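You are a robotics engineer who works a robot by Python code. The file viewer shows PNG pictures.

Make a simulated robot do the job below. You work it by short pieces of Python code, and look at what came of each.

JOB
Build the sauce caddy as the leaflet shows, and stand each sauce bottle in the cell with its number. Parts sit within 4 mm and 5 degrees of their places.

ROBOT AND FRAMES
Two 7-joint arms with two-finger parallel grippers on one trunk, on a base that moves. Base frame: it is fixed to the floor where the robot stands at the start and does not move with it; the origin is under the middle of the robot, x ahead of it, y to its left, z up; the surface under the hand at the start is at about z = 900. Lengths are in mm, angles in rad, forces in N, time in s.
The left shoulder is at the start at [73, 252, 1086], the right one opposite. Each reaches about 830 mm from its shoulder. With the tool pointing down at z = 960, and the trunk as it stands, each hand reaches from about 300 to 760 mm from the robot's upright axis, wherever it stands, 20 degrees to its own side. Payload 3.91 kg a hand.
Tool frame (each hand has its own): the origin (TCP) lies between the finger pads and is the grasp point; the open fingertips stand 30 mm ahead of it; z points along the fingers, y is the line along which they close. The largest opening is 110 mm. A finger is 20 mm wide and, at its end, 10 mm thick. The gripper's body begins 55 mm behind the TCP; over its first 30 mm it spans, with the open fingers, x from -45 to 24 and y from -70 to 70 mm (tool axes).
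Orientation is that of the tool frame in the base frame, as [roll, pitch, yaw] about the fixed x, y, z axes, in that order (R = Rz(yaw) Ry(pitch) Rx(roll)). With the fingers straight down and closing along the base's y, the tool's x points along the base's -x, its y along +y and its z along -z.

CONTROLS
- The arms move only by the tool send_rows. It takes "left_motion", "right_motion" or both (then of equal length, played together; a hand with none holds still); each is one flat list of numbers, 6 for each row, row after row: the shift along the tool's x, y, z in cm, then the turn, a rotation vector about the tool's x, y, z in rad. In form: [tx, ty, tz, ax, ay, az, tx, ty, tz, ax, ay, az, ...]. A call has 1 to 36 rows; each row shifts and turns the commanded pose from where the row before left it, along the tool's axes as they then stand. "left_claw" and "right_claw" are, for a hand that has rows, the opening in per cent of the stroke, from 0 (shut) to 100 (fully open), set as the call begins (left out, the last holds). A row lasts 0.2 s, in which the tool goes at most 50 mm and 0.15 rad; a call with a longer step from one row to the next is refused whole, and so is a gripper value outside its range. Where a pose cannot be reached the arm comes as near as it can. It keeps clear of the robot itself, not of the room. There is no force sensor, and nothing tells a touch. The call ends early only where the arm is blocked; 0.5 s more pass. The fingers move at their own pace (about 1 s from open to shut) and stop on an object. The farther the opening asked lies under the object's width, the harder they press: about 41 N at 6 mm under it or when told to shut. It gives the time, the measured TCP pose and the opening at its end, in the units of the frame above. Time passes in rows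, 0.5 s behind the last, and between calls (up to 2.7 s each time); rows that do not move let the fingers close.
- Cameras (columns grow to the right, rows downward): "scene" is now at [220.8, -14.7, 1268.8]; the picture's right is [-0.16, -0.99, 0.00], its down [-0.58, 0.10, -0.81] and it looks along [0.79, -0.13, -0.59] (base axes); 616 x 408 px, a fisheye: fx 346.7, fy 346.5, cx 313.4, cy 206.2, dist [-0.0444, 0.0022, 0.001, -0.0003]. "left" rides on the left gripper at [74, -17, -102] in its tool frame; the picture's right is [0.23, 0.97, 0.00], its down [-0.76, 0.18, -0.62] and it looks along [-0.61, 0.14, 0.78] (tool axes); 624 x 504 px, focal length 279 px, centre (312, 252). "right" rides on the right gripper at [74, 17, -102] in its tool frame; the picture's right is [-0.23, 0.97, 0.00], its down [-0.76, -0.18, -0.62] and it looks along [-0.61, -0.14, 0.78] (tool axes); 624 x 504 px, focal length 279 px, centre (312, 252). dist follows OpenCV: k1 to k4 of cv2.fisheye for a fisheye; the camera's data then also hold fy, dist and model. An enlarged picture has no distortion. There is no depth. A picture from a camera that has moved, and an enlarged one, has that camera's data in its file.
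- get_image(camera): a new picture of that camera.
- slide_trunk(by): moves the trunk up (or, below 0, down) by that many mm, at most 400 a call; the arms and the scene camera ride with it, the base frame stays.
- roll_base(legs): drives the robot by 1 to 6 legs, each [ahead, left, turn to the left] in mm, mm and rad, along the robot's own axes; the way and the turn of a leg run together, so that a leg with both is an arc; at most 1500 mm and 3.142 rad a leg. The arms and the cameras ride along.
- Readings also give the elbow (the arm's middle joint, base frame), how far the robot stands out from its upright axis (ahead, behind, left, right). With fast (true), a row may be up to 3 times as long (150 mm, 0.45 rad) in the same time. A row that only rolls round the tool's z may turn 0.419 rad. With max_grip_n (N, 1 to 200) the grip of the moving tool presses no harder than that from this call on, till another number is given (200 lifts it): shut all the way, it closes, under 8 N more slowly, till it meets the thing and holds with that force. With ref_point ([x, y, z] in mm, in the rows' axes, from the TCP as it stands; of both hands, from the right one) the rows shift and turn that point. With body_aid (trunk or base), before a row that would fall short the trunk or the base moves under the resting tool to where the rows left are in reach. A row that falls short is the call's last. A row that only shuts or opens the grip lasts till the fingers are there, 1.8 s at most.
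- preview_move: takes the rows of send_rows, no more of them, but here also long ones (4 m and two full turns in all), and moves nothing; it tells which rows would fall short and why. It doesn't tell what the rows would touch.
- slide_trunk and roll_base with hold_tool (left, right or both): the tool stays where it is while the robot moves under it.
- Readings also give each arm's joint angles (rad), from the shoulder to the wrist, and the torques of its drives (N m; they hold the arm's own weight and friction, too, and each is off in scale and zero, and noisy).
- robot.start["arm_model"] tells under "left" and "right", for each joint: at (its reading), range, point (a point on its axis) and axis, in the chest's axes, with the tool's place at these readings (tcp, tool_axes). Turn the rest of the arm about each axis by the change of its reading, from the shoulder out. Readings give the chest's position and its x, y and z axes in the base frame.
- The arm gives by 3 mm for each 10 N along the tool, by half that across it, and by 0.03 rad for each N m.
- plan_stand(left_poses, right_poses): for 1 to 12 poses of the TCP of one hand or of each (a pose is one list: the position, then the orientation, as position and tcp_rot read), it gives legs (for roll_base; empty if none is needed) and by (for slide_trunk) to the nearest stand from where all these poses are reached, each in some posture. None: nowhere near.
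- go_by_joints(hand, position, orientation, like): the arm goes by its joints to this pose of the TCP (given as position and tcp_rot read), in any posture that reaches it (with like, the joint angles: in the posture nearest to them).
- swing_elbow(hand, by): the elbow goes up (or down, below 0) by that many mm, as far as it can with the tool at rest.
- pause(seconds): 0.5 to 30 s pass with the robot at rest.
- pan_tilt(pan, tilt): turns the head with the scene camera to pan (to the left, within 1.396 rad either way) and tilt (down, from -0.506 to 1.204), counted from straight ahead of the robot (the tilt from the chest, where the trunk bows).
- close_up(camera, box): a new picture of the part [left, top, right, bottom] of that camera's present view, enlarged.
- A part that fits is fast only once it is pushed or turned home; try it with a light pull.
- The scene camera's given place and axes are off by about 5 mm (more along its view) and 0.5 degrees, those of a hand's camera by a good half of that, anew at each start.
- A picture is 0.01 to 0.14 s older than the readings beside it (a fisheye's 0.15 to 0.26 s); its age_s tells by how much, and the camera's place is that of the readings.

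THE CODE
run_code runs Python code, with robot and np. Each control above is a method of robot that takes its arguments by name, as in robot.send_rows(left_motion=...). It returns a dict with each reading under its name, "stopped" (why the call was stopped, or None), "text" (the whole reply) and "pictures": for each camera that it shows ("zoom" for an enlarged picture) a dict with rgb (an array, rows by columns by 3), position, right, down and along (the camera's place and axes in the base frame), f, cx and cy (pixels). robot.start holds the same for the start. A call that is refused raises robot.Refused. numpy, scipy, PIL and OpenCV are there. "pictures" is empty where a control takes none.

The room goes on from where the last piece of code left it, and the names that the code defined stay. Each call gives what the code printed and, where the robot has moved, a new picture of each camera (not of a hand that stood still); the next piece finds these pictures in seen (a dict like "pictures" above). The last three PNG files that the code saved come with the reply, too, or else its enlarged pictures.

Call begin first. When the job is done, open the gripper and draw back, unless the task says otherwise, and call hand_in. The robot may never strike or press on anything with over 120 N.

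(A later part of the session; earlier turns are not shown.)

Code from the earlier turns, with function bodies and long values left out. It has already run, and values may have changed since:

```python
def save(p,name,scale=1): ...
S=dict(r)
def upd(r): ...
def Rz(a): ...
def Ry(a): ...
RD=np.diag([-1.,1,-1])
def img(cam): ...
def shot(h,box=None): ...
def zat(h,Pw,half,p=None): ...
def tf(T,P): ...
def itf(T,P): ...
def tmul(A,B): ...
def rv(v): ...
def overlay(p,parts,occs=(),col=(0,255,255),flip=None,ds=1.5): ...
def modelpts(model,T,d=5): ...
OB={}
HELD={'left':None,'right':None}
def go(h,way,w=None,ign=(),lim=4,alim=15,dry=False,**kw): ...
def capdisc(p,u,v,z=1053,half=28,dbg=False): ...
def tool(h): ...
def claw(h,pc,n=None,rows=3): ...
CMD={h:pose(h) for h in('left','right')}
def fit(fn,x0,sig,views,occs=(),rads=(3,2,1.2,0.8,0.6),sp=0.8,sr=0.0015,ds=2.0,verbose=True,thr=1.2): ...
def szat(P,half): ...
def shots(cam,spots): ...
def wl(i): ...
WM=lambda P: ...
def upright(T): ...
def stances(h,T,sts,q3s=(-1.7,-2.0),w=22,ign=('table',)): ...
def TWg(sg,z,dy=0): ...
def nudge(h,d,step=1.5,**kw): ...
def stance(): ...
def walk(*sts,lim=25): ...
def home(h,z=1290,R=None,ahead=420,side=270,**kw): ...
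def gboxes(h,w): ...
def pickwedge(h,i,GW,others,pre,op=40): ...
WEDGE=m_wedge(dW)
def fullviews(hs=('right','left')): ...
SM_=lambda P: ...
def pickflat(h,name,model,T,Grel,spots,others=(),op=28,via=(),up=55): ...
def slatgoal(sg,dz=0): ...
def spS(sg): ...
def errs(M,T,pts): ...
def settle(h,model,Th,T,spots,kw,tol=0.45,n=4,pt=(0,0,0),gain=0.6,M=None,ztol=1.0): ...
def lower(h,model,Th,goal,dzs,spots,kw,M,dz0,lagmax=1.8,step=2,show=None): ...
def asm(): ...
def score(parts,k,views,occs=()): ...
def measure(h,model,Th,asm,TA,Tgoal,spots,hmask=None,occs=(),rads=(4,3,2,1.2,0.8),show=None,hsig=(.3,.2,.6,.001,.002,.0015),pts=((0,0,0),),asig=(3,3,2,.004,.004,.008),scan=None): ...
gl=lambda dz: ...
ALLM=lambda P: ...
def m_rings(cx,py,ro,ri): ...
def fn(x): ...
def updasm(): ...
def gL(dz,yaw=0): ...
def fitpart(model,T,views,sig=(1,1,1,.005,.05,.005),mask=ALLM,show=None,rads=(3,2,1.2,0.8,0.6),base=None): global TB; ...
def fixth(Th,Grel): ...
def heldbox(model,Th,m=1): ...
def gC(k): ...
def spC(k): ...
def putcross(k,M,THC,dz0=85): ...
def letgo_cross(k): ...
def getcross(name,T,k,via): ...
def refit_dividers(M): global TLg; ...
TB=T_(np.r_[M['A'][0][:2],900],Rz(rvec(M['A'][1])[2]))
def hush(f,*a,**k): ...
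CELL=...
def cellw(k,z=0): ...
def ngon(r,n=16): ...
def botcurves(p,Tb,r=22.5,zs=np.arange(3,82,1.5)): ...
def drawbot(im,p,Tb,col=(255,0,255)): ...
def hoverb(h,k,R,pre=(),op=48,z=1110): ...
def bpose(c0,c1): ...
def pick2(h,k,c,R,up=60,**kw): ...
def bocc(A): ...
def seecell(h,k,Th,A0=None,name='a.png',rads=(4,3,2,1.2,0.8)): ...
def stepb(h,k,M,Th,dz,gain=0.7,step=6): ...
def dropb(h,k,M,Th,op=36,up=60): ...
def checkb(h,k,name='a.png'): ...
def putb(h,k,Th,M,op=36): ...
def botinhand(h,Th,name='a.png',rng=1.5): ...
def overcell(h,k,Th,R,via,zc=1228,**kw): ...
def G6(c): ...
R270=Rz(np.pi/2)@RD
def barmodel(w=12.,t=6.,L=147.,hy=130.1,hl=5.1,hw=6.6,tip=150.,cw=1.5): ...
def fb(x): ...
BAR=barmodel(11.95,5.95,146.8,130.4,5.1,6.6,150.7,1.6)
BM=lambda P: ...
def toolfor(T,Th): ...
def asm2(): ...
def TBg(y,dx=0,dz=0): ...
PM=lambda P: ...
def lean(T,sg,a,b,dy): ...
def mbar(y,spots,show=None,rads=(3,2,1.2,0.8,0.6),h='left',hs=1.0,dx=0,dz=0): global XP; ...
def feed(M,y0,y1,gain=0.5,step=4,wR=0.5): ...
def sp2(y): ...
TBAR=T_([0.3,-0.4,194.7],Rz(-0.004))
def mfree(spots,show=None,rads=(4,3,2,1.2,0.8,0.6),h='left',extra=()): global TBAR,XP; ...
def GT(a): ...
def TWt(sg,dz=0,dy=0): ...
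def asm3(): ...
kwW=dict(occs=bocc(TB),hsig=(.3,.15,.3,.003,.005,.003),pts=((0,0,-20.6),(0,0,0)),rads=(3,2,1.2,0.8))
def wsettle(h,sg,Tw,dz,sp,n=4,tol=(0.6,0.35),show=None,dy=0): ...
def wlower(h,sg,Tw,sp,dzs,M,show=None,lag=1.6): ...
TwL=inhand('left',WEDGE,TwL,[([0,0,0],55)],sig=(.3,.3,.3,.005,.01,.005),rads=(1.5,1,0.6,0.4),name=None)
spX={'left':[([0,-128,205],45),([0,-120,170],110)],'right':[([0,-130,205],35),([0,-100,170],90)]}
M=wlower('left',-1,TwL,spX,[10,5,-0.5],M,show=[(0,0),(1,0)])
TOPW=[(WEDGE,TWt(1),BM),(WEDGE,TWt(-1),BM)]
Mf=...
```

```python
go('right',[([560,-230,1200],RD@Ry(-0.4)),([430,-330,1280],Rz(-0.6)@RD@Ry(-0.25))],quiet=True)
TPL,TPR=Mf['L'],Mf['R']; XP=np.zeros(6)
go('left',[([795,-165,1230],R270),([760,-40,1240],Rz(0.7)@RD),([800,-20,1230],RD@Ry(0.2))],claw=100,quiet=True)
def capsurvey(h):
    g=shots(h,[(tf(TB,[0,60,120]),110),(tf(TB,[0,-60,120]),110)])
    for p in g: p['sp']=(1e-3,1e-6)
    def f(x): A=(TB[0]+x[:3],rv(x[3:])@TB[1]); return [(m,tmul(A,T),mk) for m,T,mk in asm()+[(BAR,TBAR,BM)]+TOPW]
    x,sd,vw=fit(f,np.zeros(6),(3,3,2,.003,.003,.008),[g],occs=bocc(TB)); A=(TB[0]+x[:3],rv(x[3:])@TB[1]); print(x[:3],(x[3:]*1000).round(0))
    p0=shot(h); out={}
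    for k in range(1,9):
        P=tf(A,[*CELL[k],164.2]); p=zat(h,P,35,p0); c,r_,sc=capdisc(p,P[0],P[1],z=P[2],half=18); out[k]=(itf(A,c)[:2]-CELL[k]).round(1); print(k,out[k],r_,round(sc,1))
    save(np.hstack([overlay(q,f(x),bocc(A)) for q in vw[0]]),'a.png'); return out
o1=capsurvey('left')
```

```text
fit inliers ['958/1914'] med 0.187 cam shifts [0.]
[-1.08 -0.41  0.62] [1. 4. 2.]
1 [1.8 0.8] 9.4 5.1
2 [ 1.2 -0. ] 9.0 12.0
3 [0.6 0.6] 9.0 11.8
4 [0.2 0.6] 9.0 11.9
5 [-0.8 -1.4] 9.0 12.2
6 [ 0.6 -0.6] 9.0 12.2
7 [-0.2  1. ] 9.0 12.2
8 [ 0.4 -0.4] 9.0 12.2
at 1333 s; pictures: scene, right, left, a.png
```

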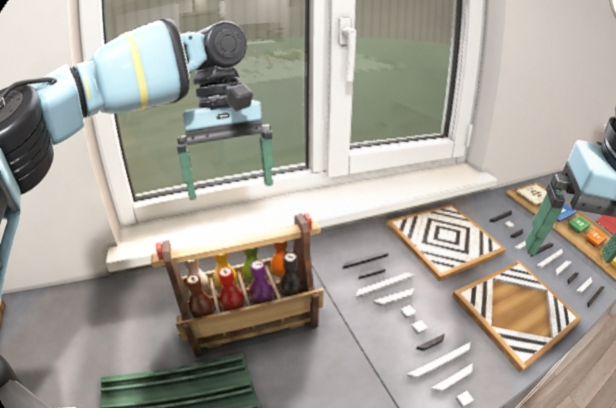

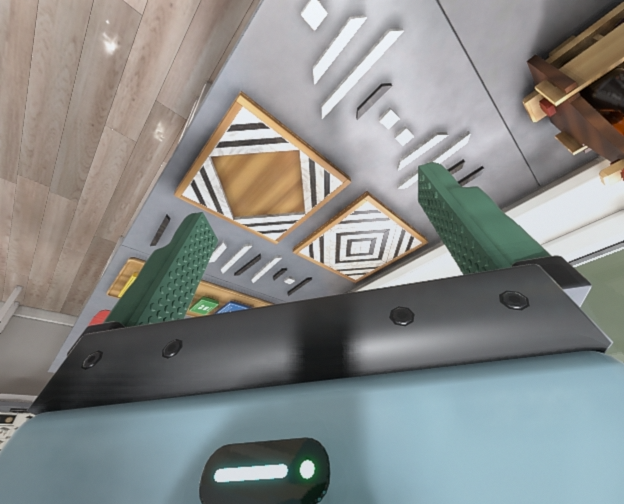

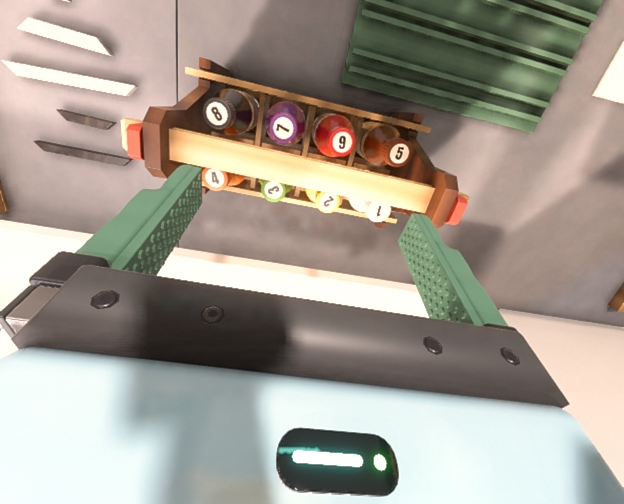

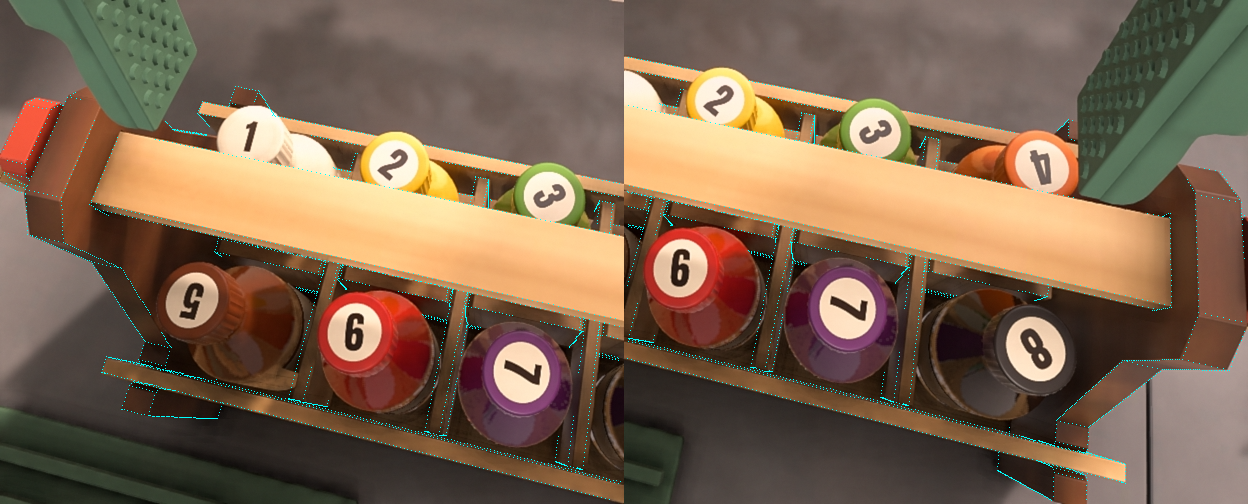

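```python
go('left',[([740,40,1270],RD),([640,170,1300],Rz(-0.3)@RD@Ry(-0.25))],quiet=True)
walk((150,120,-0.56),(150,120,0.0))
upd(robot.pan_tilt(pan=-0.1,tilt=0.6)); upd(robot.pause(seconds=3))
a=szat(tf(TB,[0,0,110]),105); p=img('scene')
parts=[(m,tmul(TB,T)) for m,T,_ in asm()+[(BAR,TBAR,BM)]+TOPW]
save(a,'a.png',1.5)
save(np.hstack([robot.start['pictures']['scene']['rgb'],p['rgb']]),'b.png')
print(tool('left')[0],tool('right')[0],S['left_width'],S['right_width'])
```

```text
stance [151.45 120.49   0.  ]
[ 443.59  427.05 1299.83] [ 537.01 -107.32 1279.46] 109.8 109.8
at 1345 s; pictures: scene, right, left, a.png, b.png
```

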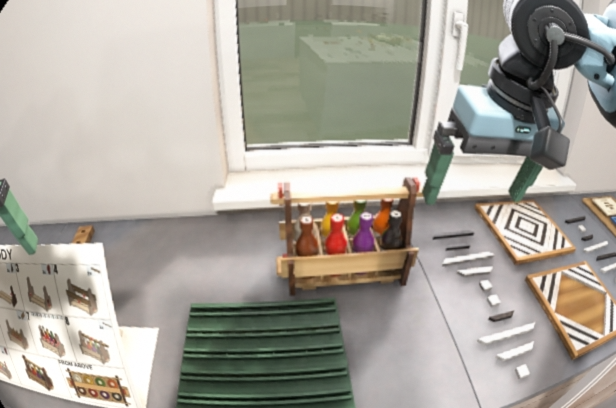

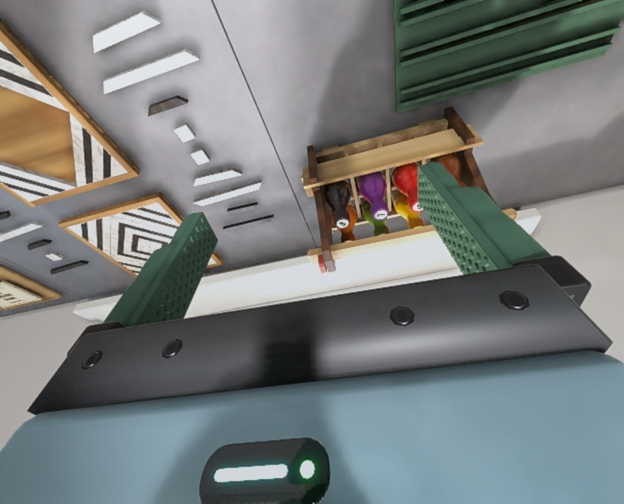

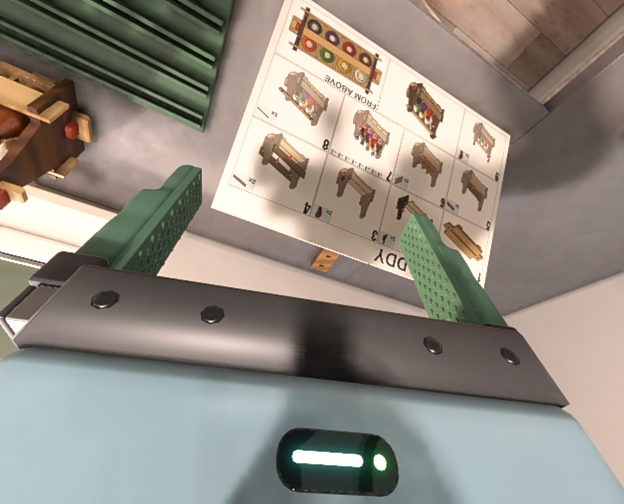

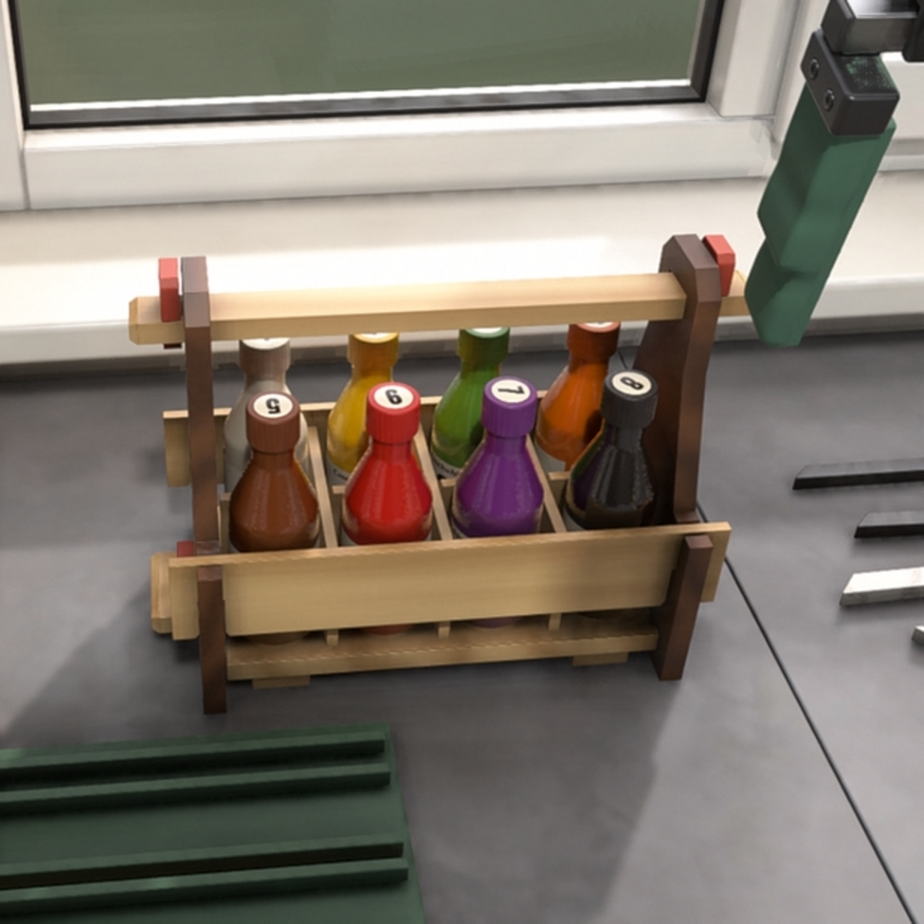

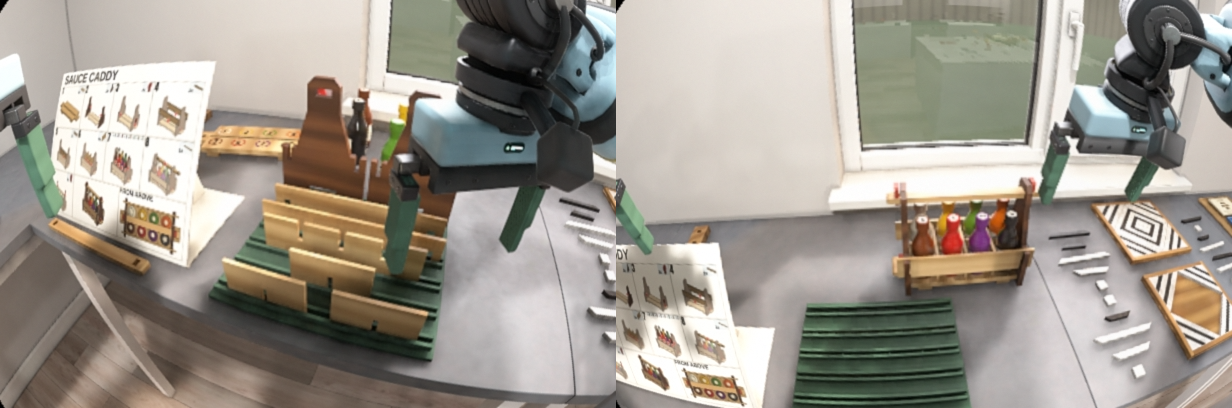

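Request:
hand_in()

```text
Handed in.
```

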